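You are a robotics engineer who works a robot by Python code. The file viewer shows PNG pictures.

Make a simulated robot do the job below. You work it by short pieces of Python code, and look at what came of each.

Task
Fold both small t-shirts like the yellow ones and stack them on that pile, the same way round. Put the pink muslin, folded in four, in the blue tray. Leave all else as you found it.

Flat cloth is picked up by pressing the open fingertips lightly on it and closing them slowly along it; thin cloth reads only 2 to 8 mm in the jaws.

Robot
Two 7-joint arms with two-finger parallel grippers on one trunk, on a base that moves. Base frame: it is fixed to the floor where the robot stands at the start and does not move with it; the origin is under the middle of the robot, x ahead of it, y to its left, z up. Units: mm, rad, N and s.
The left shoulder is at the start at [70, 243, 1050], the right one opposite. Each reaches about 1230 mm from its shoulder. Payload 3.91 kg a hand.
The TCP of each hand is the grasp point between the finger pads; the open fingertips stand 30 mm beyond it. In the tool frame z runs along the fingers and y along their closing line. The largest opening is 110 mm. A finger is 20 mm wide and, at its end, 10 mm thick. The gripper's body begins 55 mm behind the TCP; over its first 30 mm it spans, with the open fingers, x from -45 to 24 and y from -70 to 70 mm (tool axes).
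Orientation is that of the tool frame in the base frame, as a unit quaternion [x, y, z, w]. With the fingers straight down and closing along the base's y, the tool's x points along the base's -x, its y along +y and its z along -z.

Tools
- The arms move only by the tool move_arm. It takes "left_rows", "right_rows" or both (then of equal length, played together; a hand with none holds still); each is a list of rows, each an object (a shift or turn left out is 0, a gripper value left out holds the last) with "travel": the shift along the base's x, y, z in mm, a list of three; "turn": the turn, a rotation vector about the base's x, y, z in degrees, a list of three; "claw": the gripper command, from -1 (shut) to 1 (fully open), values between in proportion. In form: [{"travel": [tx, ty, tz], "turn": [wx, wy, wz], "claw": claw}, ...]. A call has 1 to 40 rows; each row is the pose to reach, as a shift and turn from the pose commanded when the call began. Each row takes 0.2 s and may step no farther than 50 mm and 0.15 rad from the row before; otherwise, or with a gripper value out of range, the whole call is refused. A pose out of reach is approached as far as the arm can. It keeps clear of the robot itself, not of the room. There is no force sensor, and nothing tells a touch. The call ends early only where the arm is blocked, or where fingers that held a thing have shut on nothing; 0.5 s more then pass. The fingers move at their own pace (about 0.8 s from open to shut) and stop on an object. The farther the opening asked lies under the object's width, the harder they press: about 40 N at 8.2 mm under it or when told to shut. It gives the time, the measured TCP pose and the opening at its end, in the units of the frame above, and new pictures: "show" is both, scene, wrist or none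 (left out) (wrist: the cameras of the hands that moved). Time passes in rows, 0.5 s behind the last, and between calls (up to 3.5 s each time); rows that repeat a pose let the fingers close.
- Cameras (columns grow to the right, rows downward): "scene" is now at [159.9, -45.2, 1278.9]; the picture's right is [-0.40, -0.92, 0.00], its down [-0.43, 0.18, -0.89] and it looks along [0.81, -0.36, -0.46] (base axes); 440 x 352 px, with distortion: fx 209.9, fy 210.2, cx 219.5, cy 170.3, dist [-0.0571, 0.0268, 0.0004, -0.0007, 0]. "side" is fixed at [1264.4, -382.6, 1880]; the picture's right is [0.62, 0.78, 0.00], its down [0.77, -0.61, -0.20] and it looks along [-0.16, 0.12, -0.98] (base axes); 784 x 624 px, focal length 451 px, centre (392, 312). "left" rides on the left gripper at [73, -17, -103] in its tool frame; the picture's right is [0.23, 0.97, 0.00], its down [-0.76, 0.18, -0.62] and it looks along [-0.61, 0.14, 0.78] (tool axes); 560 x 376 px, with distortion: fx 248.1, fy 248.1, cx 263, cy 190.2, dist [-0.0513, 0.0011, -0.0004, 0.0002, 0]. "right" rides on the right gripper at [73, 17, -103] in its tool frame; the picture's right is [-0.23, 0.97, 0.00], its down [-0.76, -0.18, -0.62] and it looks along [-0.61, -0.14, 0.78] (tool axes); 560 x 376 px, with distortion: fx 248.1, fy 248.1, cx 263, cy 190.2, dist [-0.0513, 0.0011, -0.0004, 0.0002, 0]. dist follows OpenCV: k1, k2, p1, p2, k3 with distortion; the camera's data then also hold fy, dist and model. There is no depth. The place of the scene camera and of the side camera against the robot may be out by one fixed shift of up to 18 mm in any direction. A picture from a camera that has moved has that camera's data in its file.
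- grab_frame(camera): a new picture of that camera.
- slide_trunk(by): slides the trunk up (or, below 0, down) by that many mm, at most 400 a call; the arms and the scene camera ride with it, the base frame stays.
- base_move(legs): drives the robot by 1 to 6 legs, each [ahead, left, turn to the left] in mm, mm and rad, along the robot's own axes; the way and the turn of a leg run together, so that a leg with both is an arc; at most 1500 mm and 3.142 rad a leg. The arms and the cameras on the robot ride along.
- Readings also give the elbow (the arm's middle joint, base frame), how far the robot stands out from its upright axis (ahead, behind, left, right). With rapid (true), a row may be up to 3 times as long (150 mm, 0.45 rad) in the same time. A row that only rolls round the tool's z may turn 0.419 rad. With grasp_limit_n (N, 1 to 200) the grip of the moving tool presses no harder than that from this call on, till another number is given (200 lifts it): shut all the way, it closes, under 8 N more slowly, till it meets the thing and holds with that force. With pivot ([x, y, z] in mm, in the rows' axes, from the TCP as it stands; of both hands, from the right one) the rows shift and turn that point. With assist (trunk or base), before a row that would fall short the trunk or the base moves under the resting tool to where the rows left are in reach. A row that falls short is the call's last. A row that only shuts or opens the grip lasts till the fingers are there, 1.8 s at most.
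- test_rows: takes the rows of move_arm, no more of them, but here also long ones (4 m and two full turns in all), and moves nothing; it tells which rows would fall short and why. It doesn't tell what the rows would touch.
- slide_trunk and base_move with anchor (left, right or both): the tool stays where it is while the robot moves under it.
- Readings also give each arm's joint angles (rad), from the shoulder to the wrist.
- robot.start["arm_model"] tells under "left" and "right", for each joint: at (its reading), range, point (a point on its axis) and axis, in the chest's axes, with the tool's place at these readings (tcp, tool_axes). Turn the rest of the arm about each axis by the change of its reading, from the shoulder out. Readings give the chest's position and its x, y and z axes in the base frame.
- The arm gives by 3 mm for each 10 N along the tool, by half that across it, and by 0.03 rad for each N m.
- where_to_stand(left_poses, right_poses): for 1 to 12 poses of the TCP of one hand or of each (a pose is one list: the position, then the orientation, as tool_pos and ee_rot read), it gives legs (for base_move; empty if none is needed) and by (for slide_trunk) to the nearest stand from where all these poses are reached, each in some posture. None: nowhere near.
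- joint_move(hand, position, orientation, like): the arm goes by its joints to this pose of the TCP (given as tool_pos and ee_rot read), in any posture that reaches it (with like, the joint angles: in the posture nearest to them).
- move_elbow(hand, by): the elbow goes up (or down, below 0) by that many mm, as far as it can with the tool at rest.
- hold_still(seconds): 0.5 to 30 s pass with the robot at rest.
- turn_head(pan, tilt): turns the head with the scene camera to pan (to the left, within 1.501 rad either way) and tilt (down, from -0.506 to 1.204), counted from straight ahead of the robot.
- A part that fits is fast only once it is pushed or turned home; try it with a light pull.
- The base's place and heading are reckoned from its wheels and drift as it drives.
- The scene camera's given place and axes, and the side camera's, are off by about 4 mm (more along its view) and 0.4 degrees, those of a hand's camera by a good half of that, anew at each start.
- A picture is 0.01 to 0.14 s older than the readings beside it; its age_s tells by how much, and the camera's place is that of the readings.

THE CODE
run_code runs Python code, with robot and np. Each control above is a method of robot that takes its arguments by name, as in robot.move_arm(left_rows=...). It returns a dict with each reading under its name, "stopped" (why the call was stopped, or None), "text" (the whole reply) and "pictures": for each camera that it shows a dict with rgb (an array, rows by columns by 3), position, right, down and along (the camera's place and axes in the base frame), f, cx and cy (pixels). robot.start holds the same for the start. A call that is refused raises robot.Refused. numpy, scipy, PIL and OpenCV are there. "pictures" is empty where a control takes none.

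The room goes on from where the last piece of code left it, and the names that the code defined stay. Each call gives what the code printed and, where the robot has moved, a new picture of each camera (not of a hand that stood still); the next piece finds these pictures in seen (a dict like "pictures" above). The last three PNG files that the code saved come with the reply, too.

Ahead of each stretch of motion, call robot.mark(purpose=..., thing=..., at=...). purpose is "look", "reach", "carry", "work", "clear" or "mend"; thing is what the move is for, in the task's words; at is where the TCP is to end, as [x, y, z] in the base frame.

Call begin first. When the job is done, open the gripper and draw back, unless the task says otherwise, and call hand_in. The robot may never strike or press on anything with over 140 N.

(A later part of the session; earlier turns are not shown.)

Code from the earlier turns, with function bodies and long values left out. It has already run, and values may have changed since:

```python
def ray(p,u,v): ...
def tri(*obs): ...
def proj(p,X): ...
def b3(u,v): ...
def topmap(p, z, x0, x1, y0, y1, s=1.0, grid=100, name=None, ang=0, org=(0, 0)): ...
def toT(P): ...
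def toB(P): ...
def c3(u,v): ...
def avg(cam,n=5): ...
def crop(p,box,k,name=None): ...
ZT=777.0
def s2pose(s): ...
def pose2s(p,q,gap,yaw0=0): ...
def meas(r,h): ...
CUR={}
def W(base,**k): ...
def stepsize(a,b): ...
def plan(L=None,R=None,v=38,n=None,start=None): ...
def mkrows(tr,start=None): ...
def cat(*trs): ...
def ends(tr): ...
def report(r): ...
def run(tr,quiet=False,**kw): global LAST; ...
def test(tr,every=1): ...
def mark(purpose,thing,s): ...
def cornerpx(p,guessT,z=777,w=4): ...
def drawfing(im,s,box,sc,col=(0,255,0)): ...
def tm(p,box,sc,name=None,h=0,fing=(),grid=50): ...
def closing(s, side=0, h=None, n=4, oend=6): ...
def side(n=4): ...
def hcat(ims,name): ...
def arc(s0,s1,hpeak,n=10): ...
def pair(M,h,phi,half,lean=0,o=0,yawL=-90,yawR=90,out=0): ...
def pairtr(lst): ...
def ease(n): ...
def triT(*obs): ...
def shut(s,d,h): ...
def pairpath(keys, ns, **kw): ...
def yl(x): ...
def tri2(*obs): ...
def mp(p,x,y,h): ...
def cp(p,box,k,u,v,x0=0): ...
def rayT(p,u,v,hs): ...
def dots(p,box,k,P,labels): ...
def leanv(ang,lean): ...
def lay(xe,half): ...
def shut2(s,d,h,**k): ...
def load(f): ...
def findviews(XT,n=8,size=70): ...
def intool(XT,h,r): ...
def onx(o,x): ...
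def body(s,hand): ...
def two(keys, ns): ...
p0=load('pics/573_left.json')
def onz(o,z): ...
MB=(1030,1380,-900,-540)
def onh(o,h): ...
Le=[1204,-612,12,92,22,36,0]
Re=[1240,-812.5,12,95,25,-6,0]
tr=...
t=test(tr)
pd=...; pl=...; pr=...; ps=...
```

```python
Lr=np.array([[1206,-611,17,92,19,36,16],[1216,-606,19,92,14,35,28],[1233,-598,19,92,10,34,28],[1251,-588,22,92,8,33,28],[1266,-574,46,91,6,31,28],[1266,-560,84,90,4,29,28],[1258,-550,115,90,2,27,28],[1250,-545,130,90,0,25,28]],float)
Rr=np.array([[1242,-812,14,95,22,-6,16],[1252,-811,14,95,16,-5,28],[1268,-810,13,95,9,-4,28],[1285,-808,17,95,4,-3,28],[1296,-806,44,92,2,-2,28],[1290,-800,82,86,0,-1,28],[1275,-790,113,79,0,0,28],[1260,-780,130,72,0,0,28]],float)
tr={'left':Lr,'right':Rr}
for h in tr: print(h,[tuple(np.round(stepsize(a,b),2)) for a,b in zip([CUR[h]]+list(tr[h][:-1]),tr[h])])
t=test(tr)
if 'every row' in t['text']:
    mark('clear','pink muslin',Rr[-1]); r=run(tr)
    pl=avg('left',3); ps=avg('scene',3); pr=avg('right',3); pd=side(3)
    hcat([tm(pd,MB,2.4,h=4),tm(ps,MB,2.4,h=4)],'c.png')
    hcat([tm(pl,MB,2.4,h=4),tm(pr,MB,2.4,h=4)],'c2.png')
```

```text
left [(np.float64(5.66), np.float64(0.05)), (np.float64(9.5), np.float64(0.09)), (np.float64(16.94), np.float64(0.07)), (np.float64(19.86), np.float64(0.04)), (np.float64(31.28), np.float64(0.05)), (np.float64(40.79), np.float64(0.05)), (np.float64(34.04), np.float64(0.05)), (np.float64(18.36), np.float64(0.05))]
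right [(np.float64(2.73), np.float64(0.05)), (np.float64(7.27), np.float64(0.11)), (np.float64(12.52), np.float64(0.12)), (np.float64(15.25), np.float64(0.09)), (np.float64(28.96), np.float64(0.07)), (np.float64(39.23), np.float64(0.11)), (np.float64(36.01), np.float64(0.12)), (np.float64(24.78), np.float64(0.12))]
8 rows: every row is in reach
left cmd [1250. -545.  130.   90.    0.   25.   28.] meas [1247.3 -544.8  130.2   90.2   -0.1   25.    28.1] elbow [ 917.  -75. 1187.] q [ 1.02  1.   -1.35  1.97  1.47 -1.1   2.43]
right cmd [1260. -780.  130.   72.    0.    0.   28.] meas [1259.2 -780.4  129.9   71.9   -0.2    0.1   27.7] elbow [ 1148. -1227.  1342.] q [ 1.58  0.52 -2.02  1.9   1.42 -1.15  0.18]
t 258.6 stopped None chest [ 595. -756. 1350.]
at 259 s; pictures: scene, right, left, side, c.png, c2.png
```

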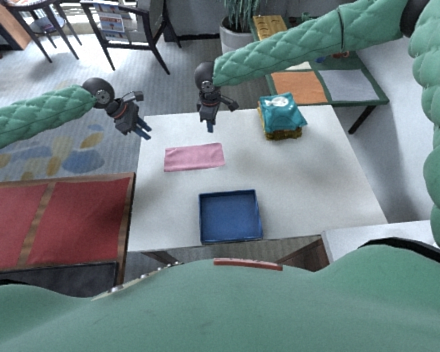

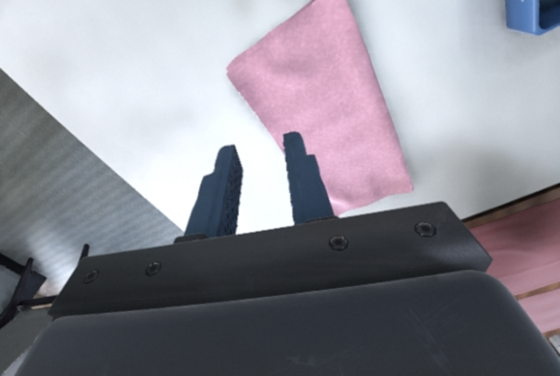

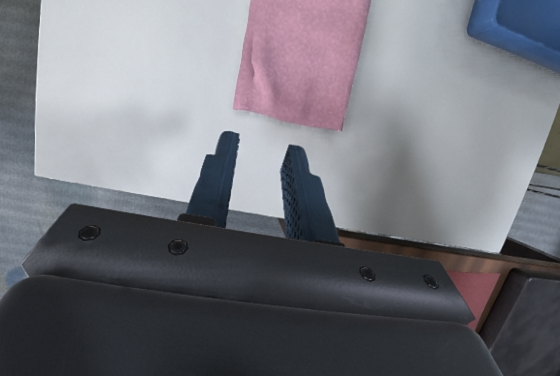

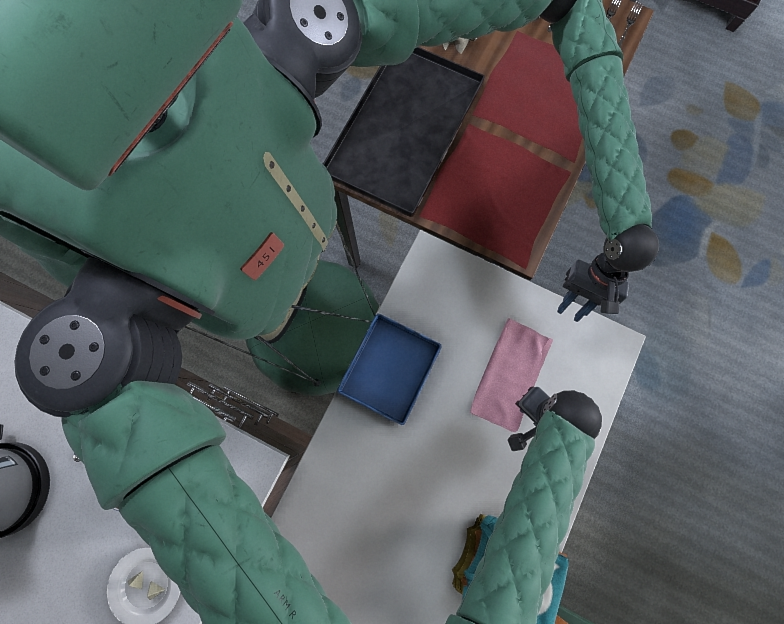

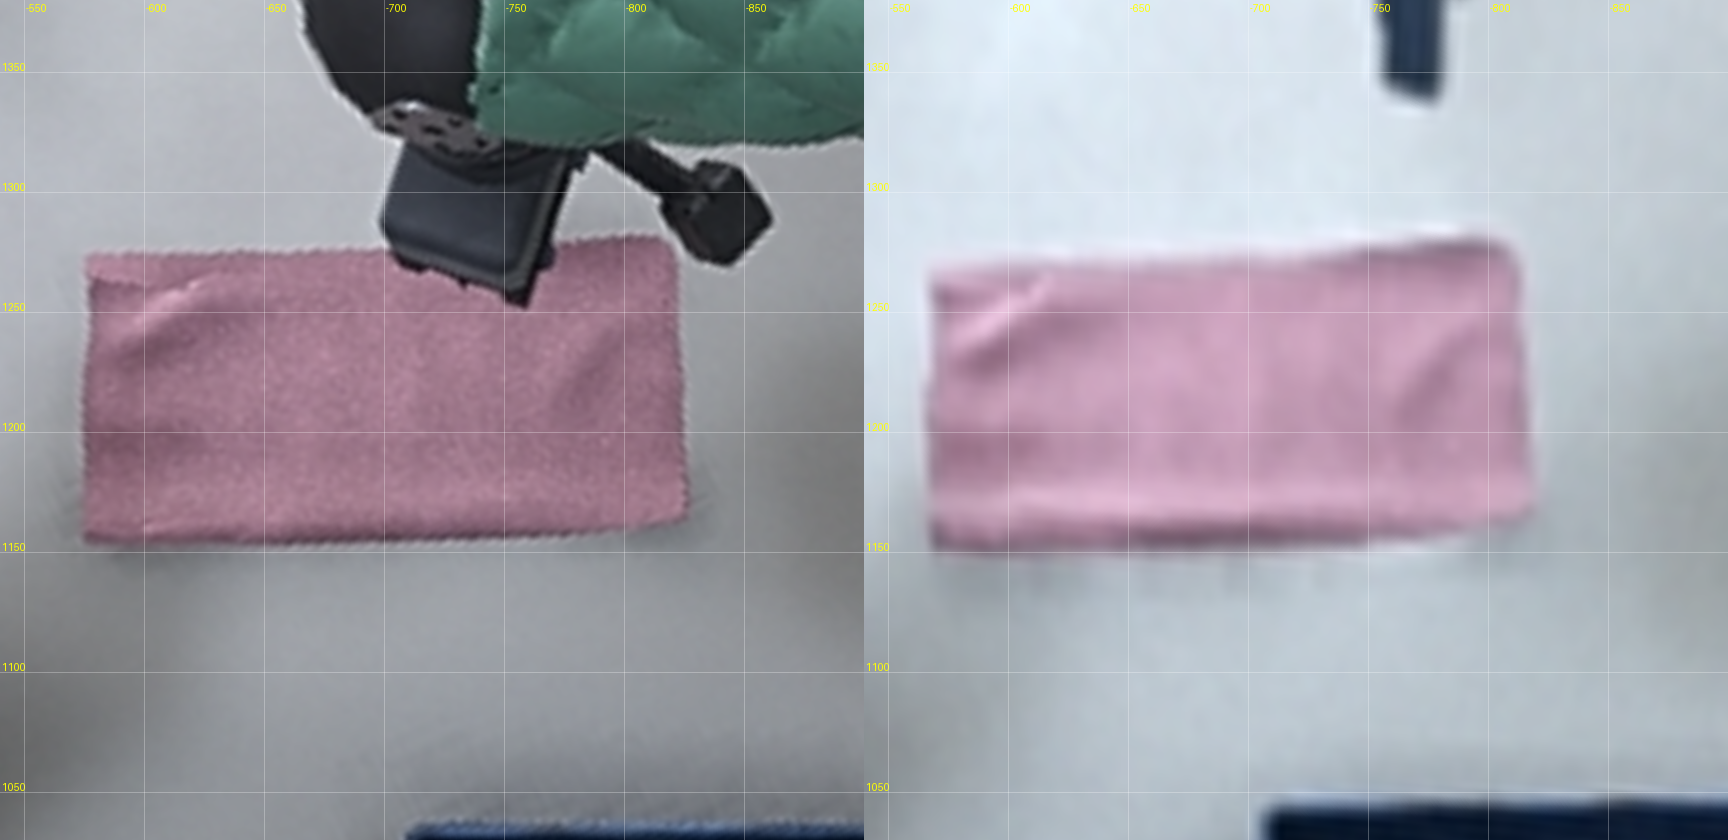

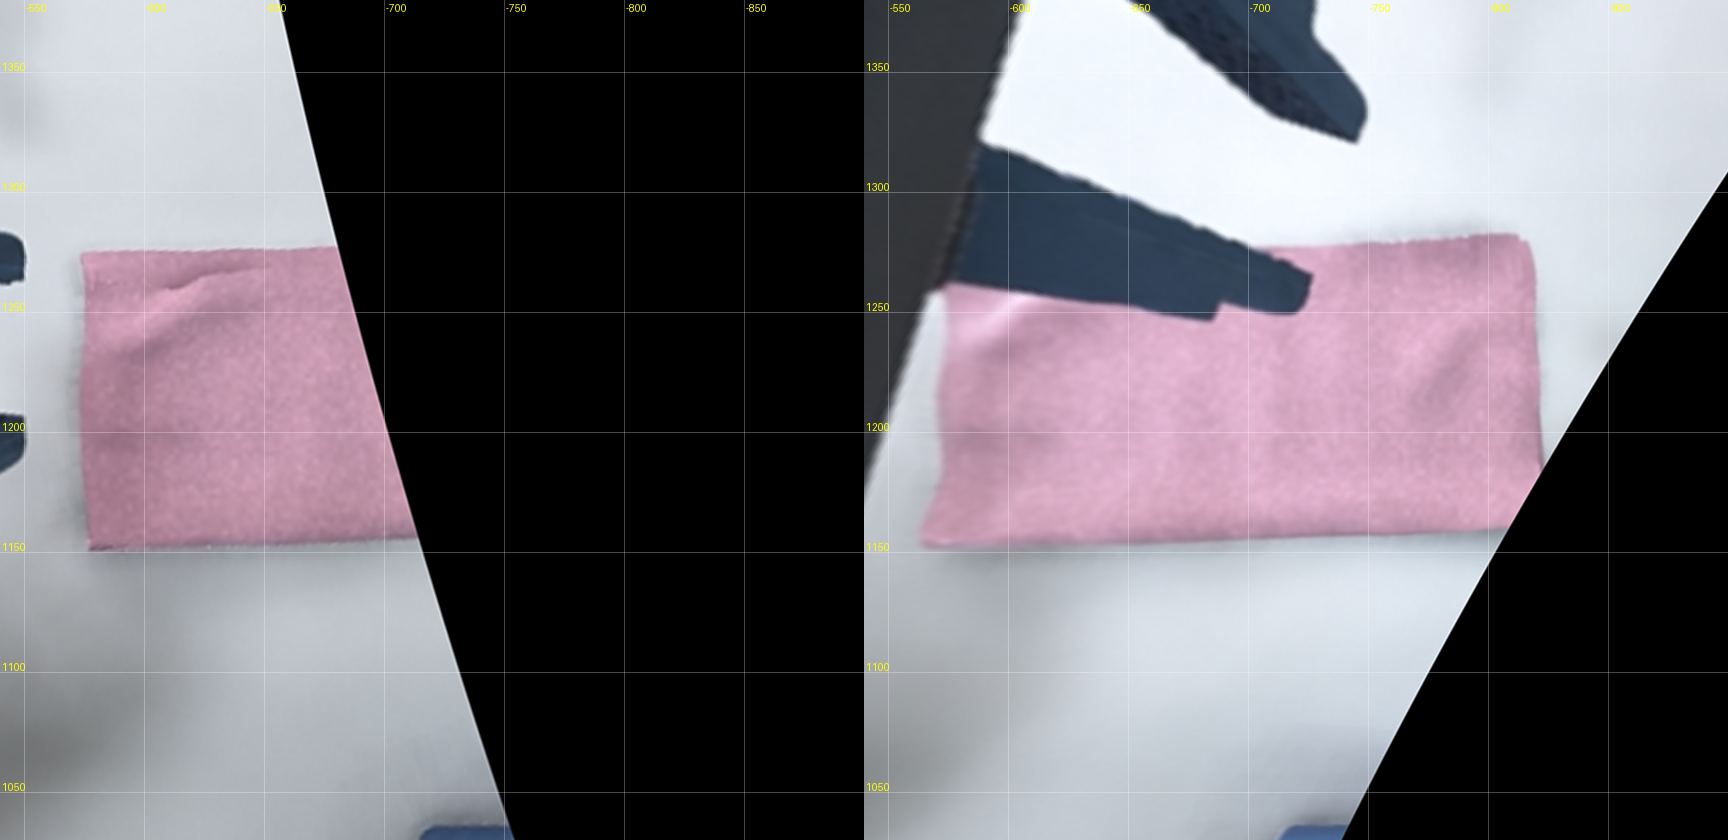

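```python
G=[1217,-697.5,0,1.8,0,0,32]
tr=plan(R=[W(G,h=45,yaw=8,dx=3,dy=-6),W(G,h=14)],L=[[1215,-480,190,90,0,25,28],[1210,-470,200,90,0,25,28]],n=[9,2])
t=test(tr)
if 'every row' in t['text']:
    mark('reach','pink muslin',G); r=run(tr)
    pr=avg('right',3); pd=side(3)
    hcat([tm(pr,MB,2.4,h=5,fing=[meas(r,'right')]),tm(pd,MB,2.4,h=5,fing=[meas(r,'right')])],'c.png')
```

```text
13 rows: every row is in reach
left cmd [1210. -470.  200.   90.    0.   25.   28.] meas [1207.8 -469.6  199.7   90.2   -0.1   25.    28.1] elbow [ 850.  -25. 1242.] q [ 1.06  1.18 -1.31  2.08  1.59 -1.14  2.37]
right cmd [1217.  -697.5   14.     1.8    0.     0.    32. ] meas [1215.7 -697.6   14.5    2.     0.     0.    31. ] elbow [ 1164. -1150.  1236.] q [ 1.38  0.36 -2.    1.79  1.25 -1.14  1.52]
t 261.8 stopped None chest [ 594. -754. 1351.]
at 262 s; pictures: scene, right, left, side, c.png
```

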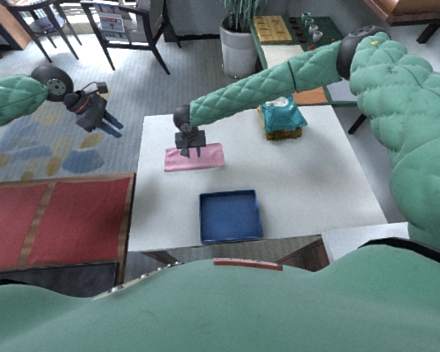

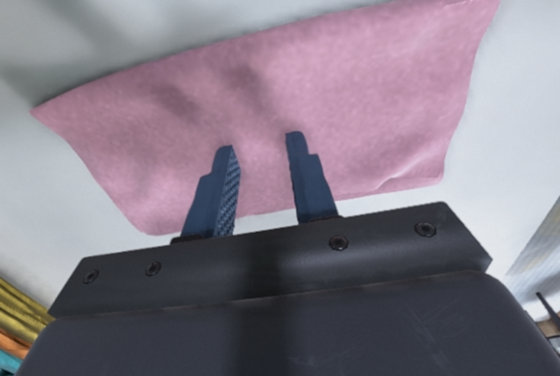

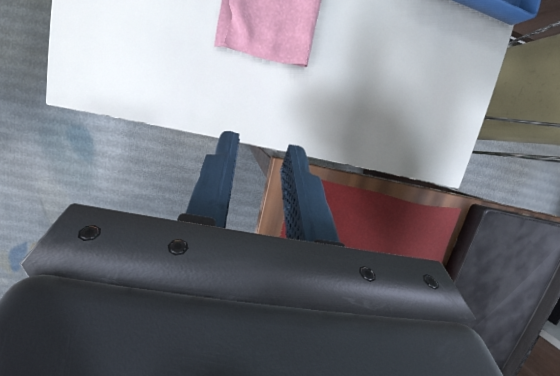

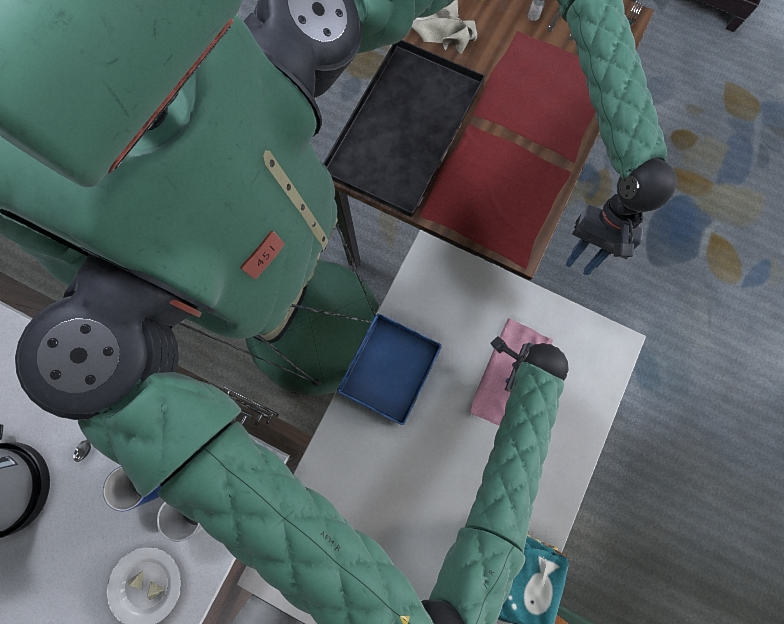

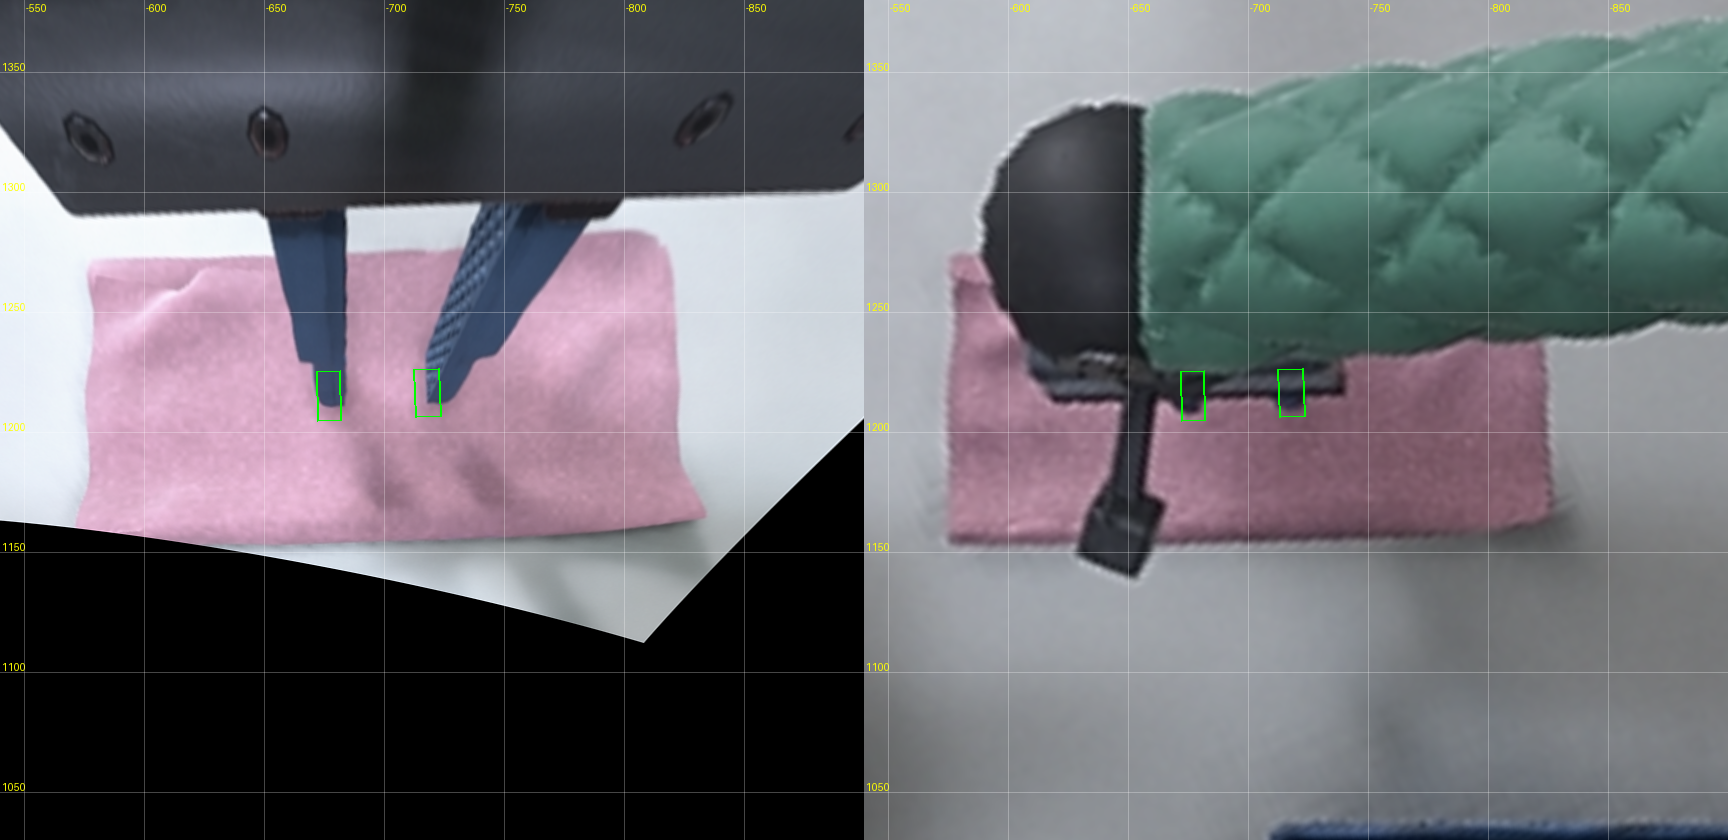

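```python
G=[1217,-699,0,1.8,0,0,32]
tr={'right':np.vstack([[W(G,h=5),W(G,h=0),W(G,h=0)],closing(G,0,0)])}
mark('reach','pink muslin',G); r=run(tr)
pr=avg('right',3); pd=side(3); ps=avg('scene',3)
hcat([tm(pr,MB,2.4,h=5),tm(pd,MB,2.4,h=5)],'c.png')
```

```text
left cmd [1210. -470.  200.   90.    0.   25.   28.] meas [1207.6 -469.5  199.6   90.2   -0.1   25.    28.1] elbow [ 850.  -25. 1242.] q [ 1.06  1.18 -1.31  2.08  1.59 -1.14  2.36]
right cmd [1217.  -699.     0.     1.8    0.     0.     0. ] meas [1216.5 -698.7    4.4    2.    -0.    -0.2    3.2] elbow [ 1162. -1149.  1229.] q [ 1.36  0.36 -2.    1.78  1.24 -1.13  1.52]
t 269.2 stopped None chest [ 593. -754. 1351.]
at 269 s; pictures: scene, right, side, c.png
```

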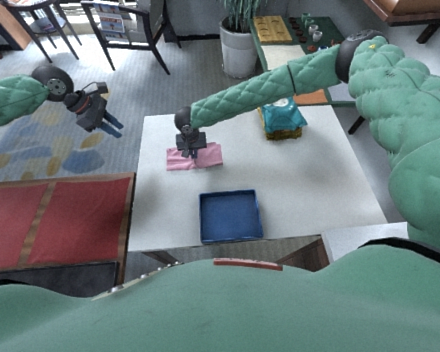

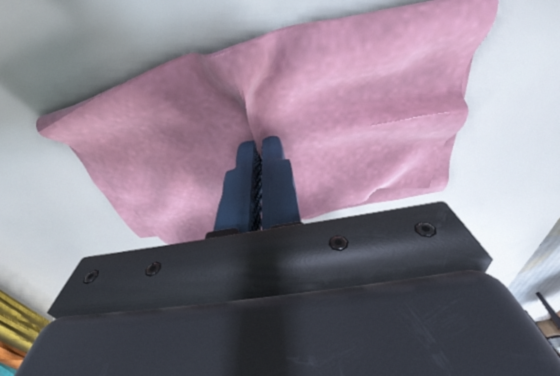

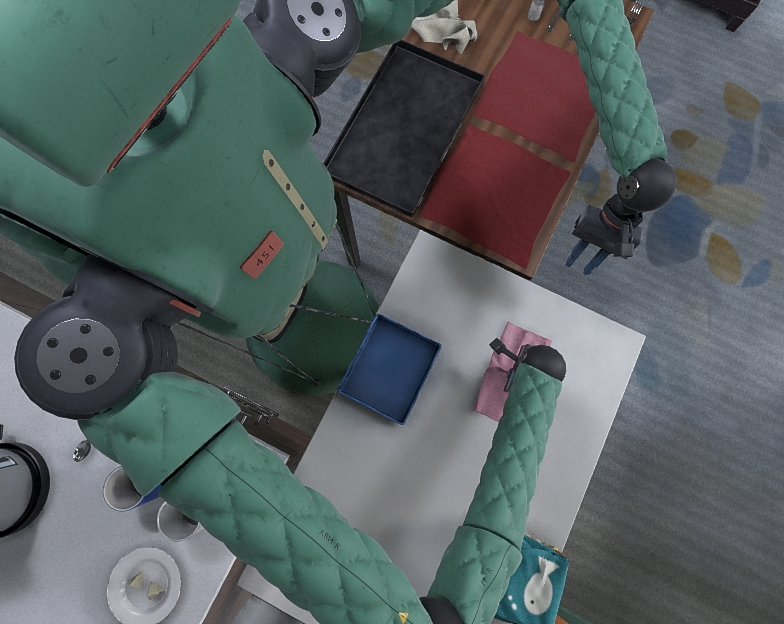

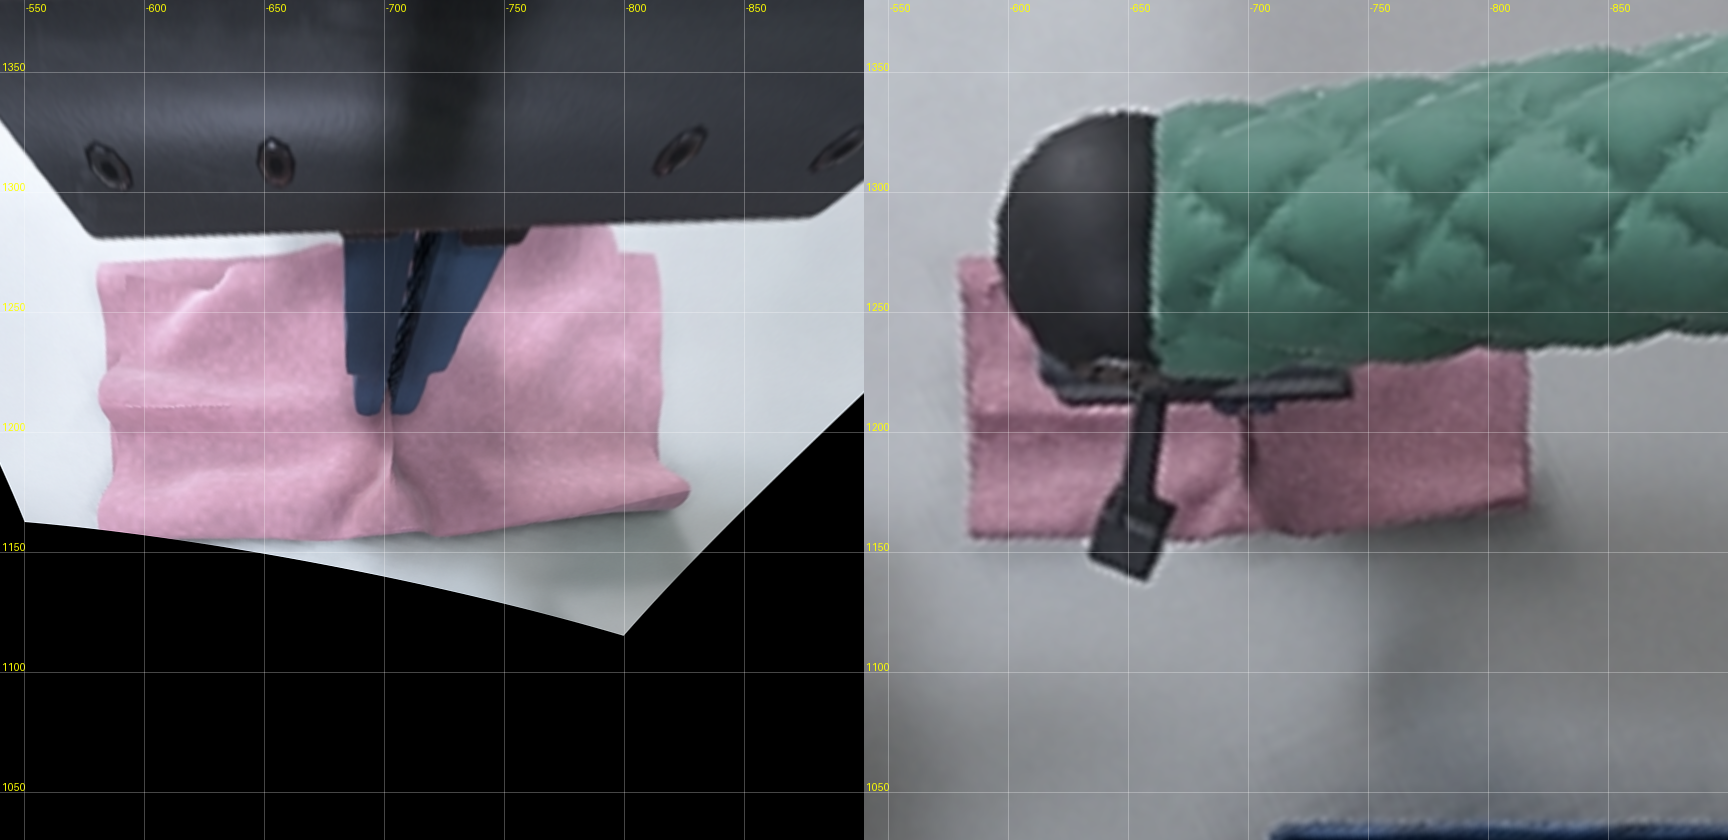

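```python
s=CUR['right']
e=W(s,h=55,dx=-3)
mark('work','pink muslin',e); r=run(plan(R=[e],n=[4]))
pr=avg('right',3); pd=side(3); ps=avg('scene',3); pl=avg('left',3)
hcat([crop(ps,(150,115,240,185),8),crop(pd,(455,305,570,440),6)],'c.png')
```

```text
left cmd [1210. -470.  200.   90.    0.   25.   28.] meas [1207.8 -469.6  199.6   90.2   -0.1   25.    28.1] elbow [ 850.  -25. 1242.] q [ 1.06  1.18 -1.31  2.08  1.59 -1.14  2.36]
right cmd [1214.  -699.    55.     1.8    0.     0.     0. ] meas [1213.  -699.5   55.6    2.     0.1   -0.     1.8] elbow [ 1166. -1160.  1258.] q [ 1.42  0.38 -1.97  1.84  1.28 -1.18  1.53]
t 270.6 stopped None chest [ 594. -755. 1351.]
at 271 s; pictures: scene, right, side, c.png
```

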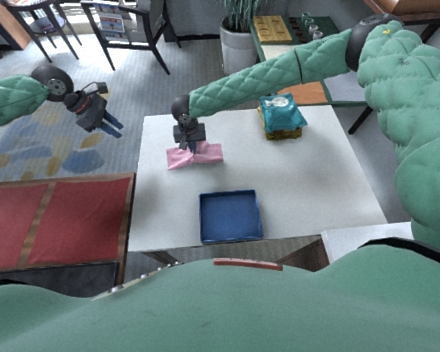

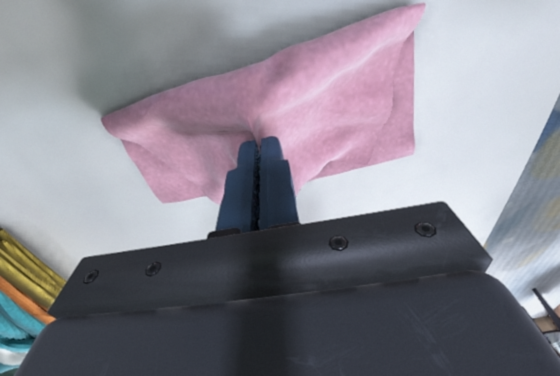

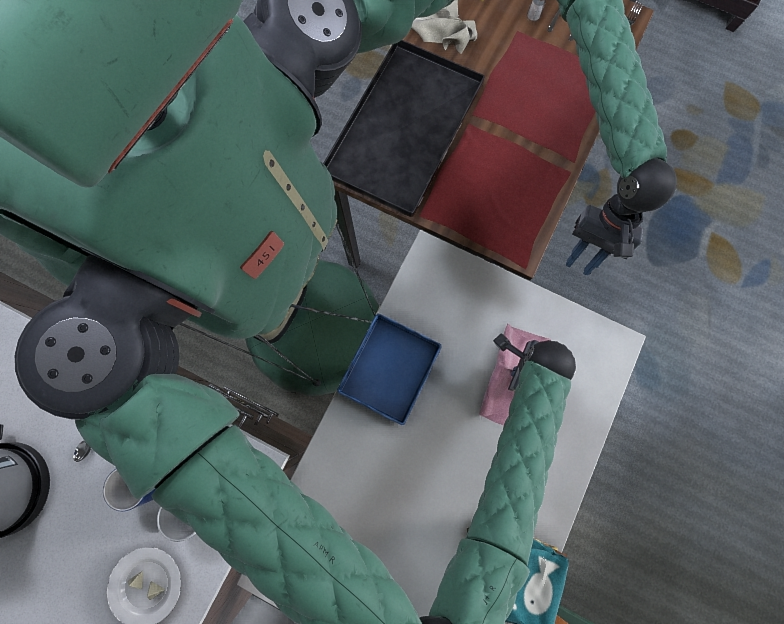

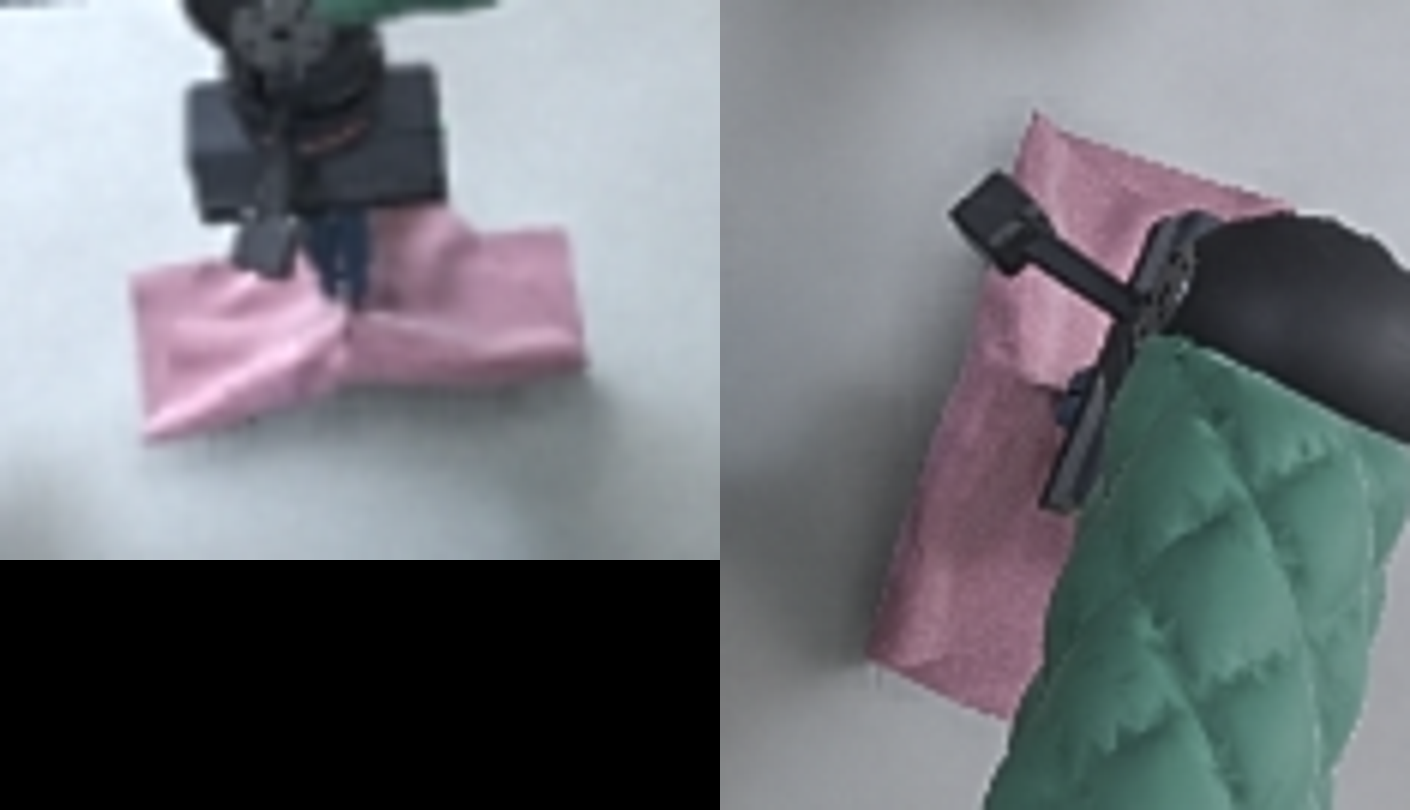

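```python
hcat([tm(pr,MB,2.4,h=5),tm(pd,MB,2.4,h=5)],'c.png')
hcat([tm(pl,MB,2.4,h=5),tm(ps,MB,2.4,h=5)],'c2.png')
crop(pr,(80,0,460,240),4,'c3.png')
```

```text
at 271 s; pictures: c.png, c2.png, c3.png
```

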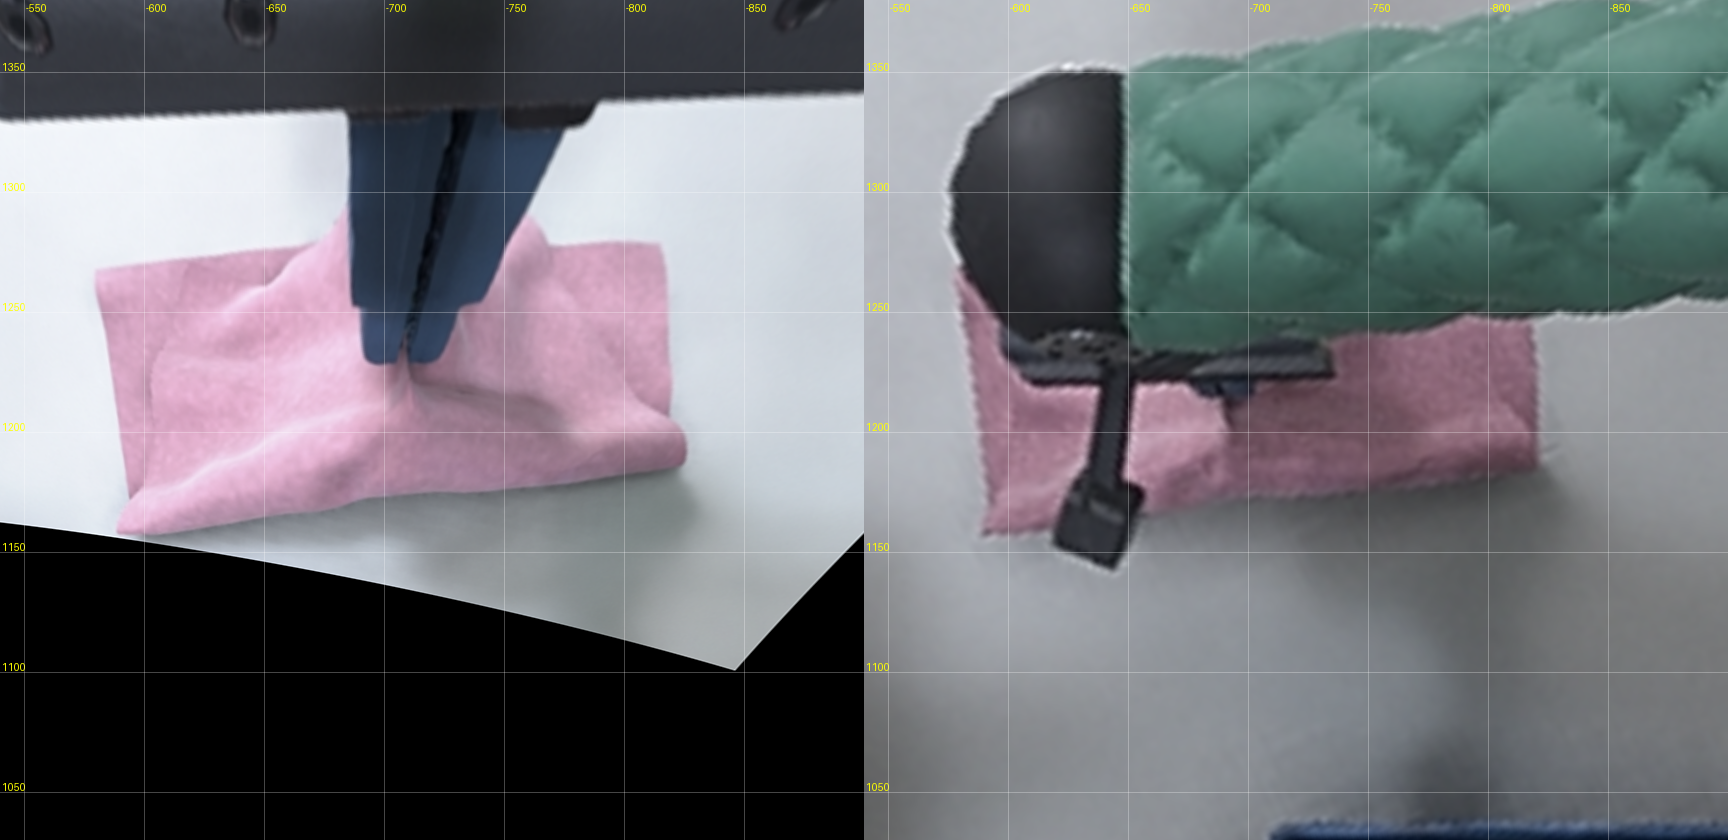

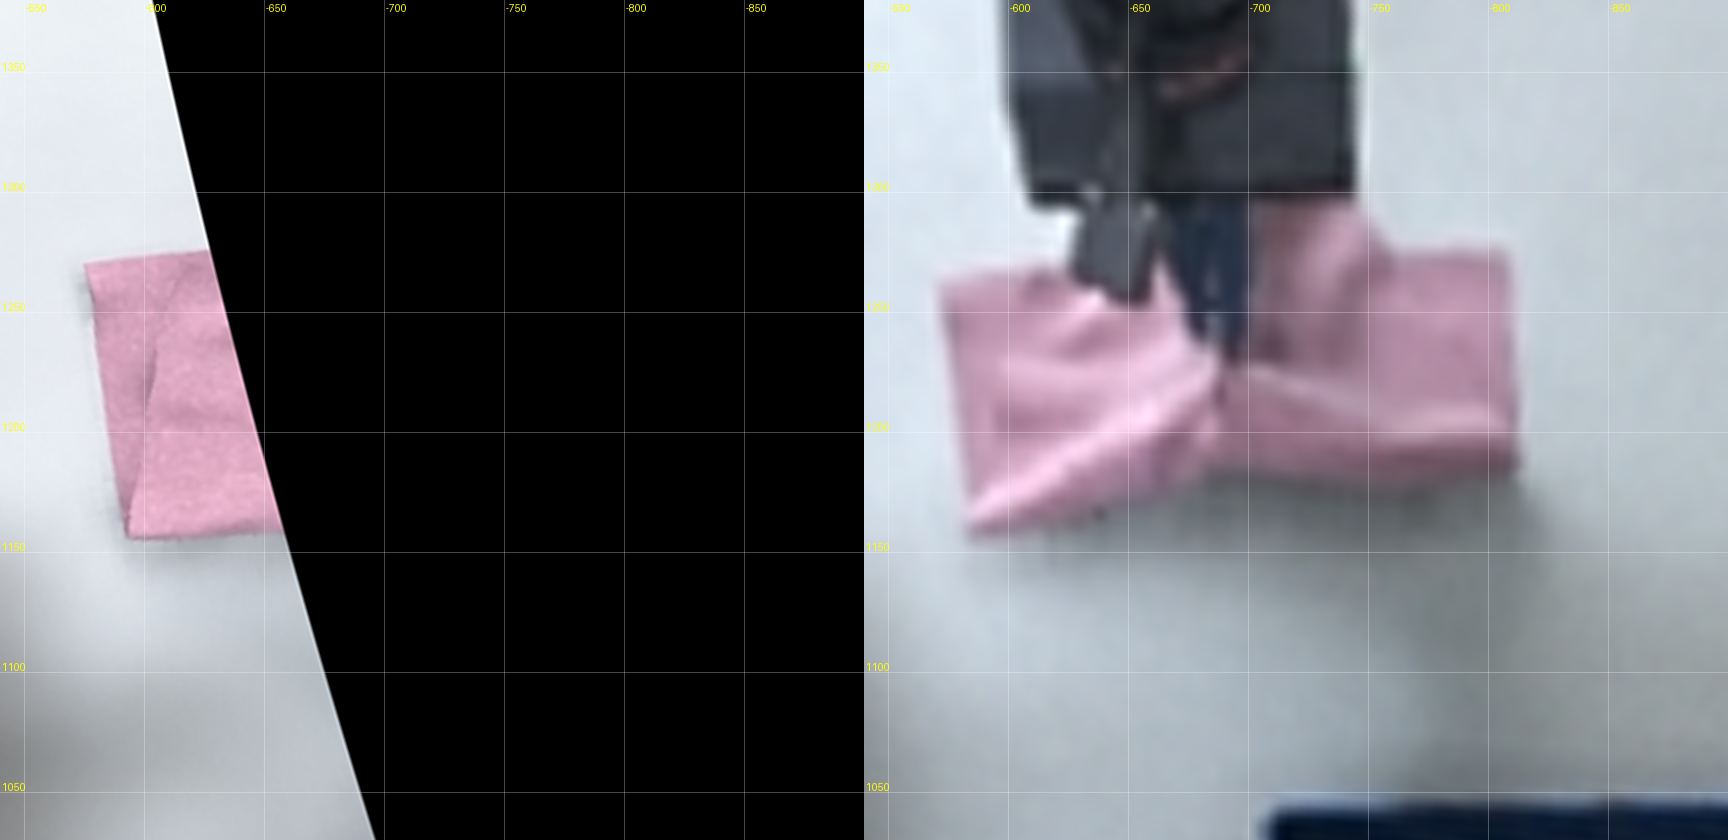

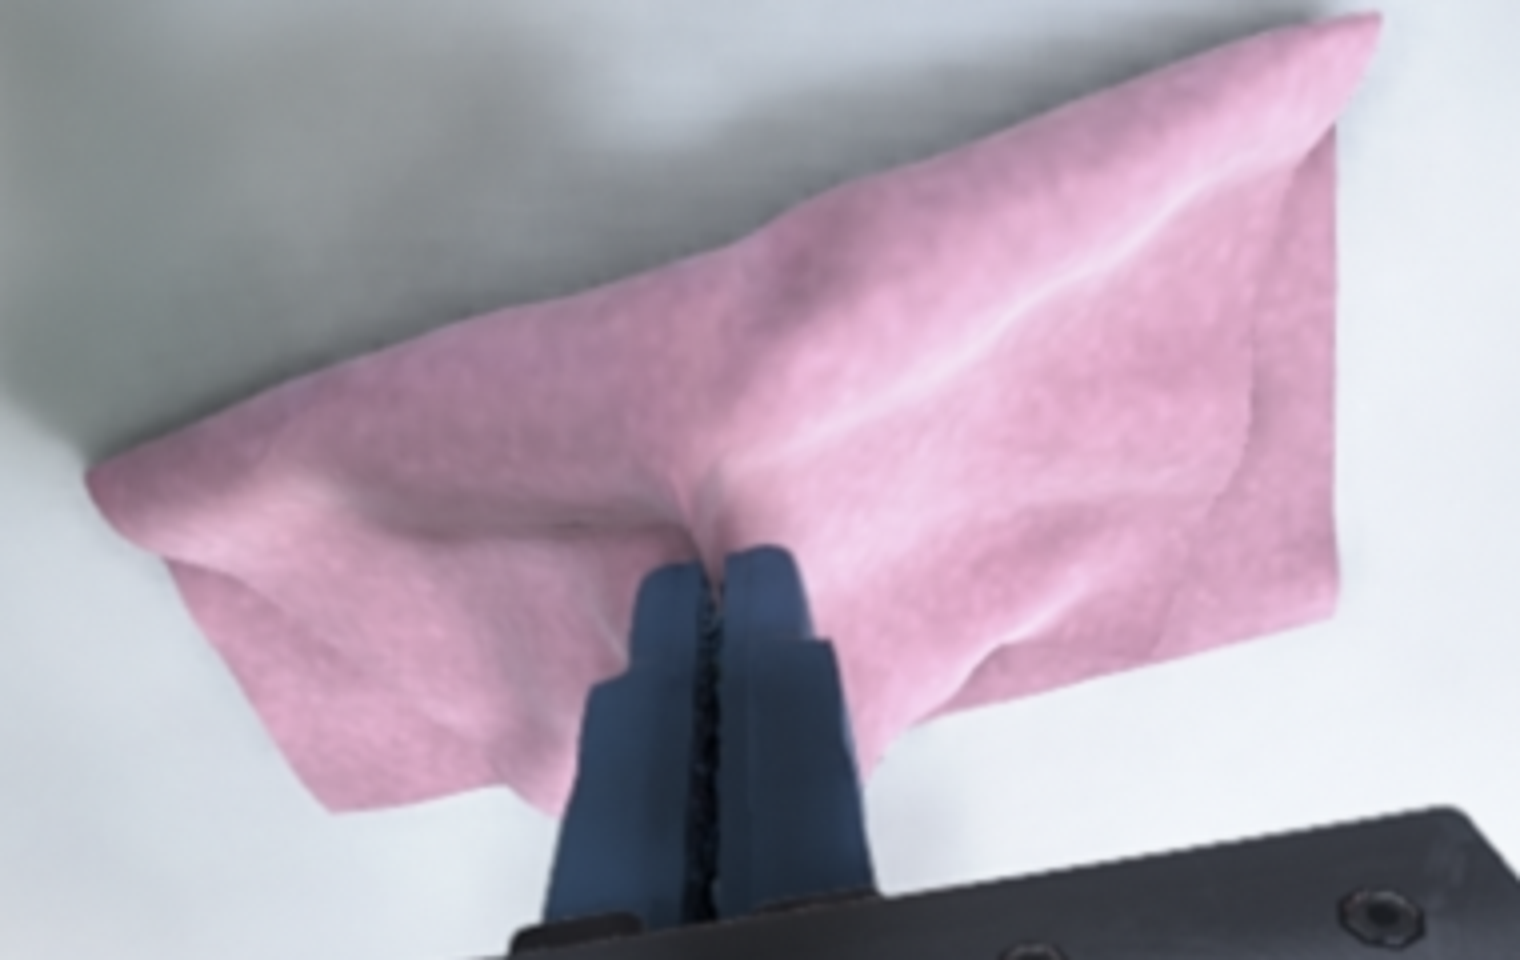

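```python
s=CUR['right']
D=[1217,-699,3.5,1.8,0,0,0]
tr=cat(plan(R=[W(D,h=4)],n=[4]),{'right':np.array([W(D,o=o) for o in (16,30,44,56,66)])})
mark('mend','pink muslin',D); r=run(tr)
pr=avg('right',3); pd=side(3); ps=avg('scene',3); pl=avg('left',3)
hcat([tm(pr,MB,2.4,h=5),tm(pd,MB,2.4,h=5)],'c.png')
hcat([tm(pl,MB,2.4,h=5),tm(ps,MB,2.4,h=5)],'c2.png')
crop(pr,(20,0,520,250),3,'c3.png')
```

```text
left cmd [1210. -470.  200.   90.    0.   25.   28.] meas [1207.8 -469.5  199.5   90.2   -0.1   25.    28.1] elbow [ 850.  -25. 1242.] q [ 1.06  1.18 -1.31  2.08  1.59 -1.14  2.36]
right cmd [1217.  -699.     3.5    1.8    0.     0.    66. ] meas [1215.8 -698.9    4.7    2.    -0.1    0.1   65.5] elbow [ 1164. -1148.  1229.] q [ 1.36  0.36 -2.    1.78  1.24 -1.14  1.52]
t 272.6 stopped None chest [ 593. -754. 1351.]
at 273 s; pictures: scene, right, side, c.png, c2.png, c3.png
```

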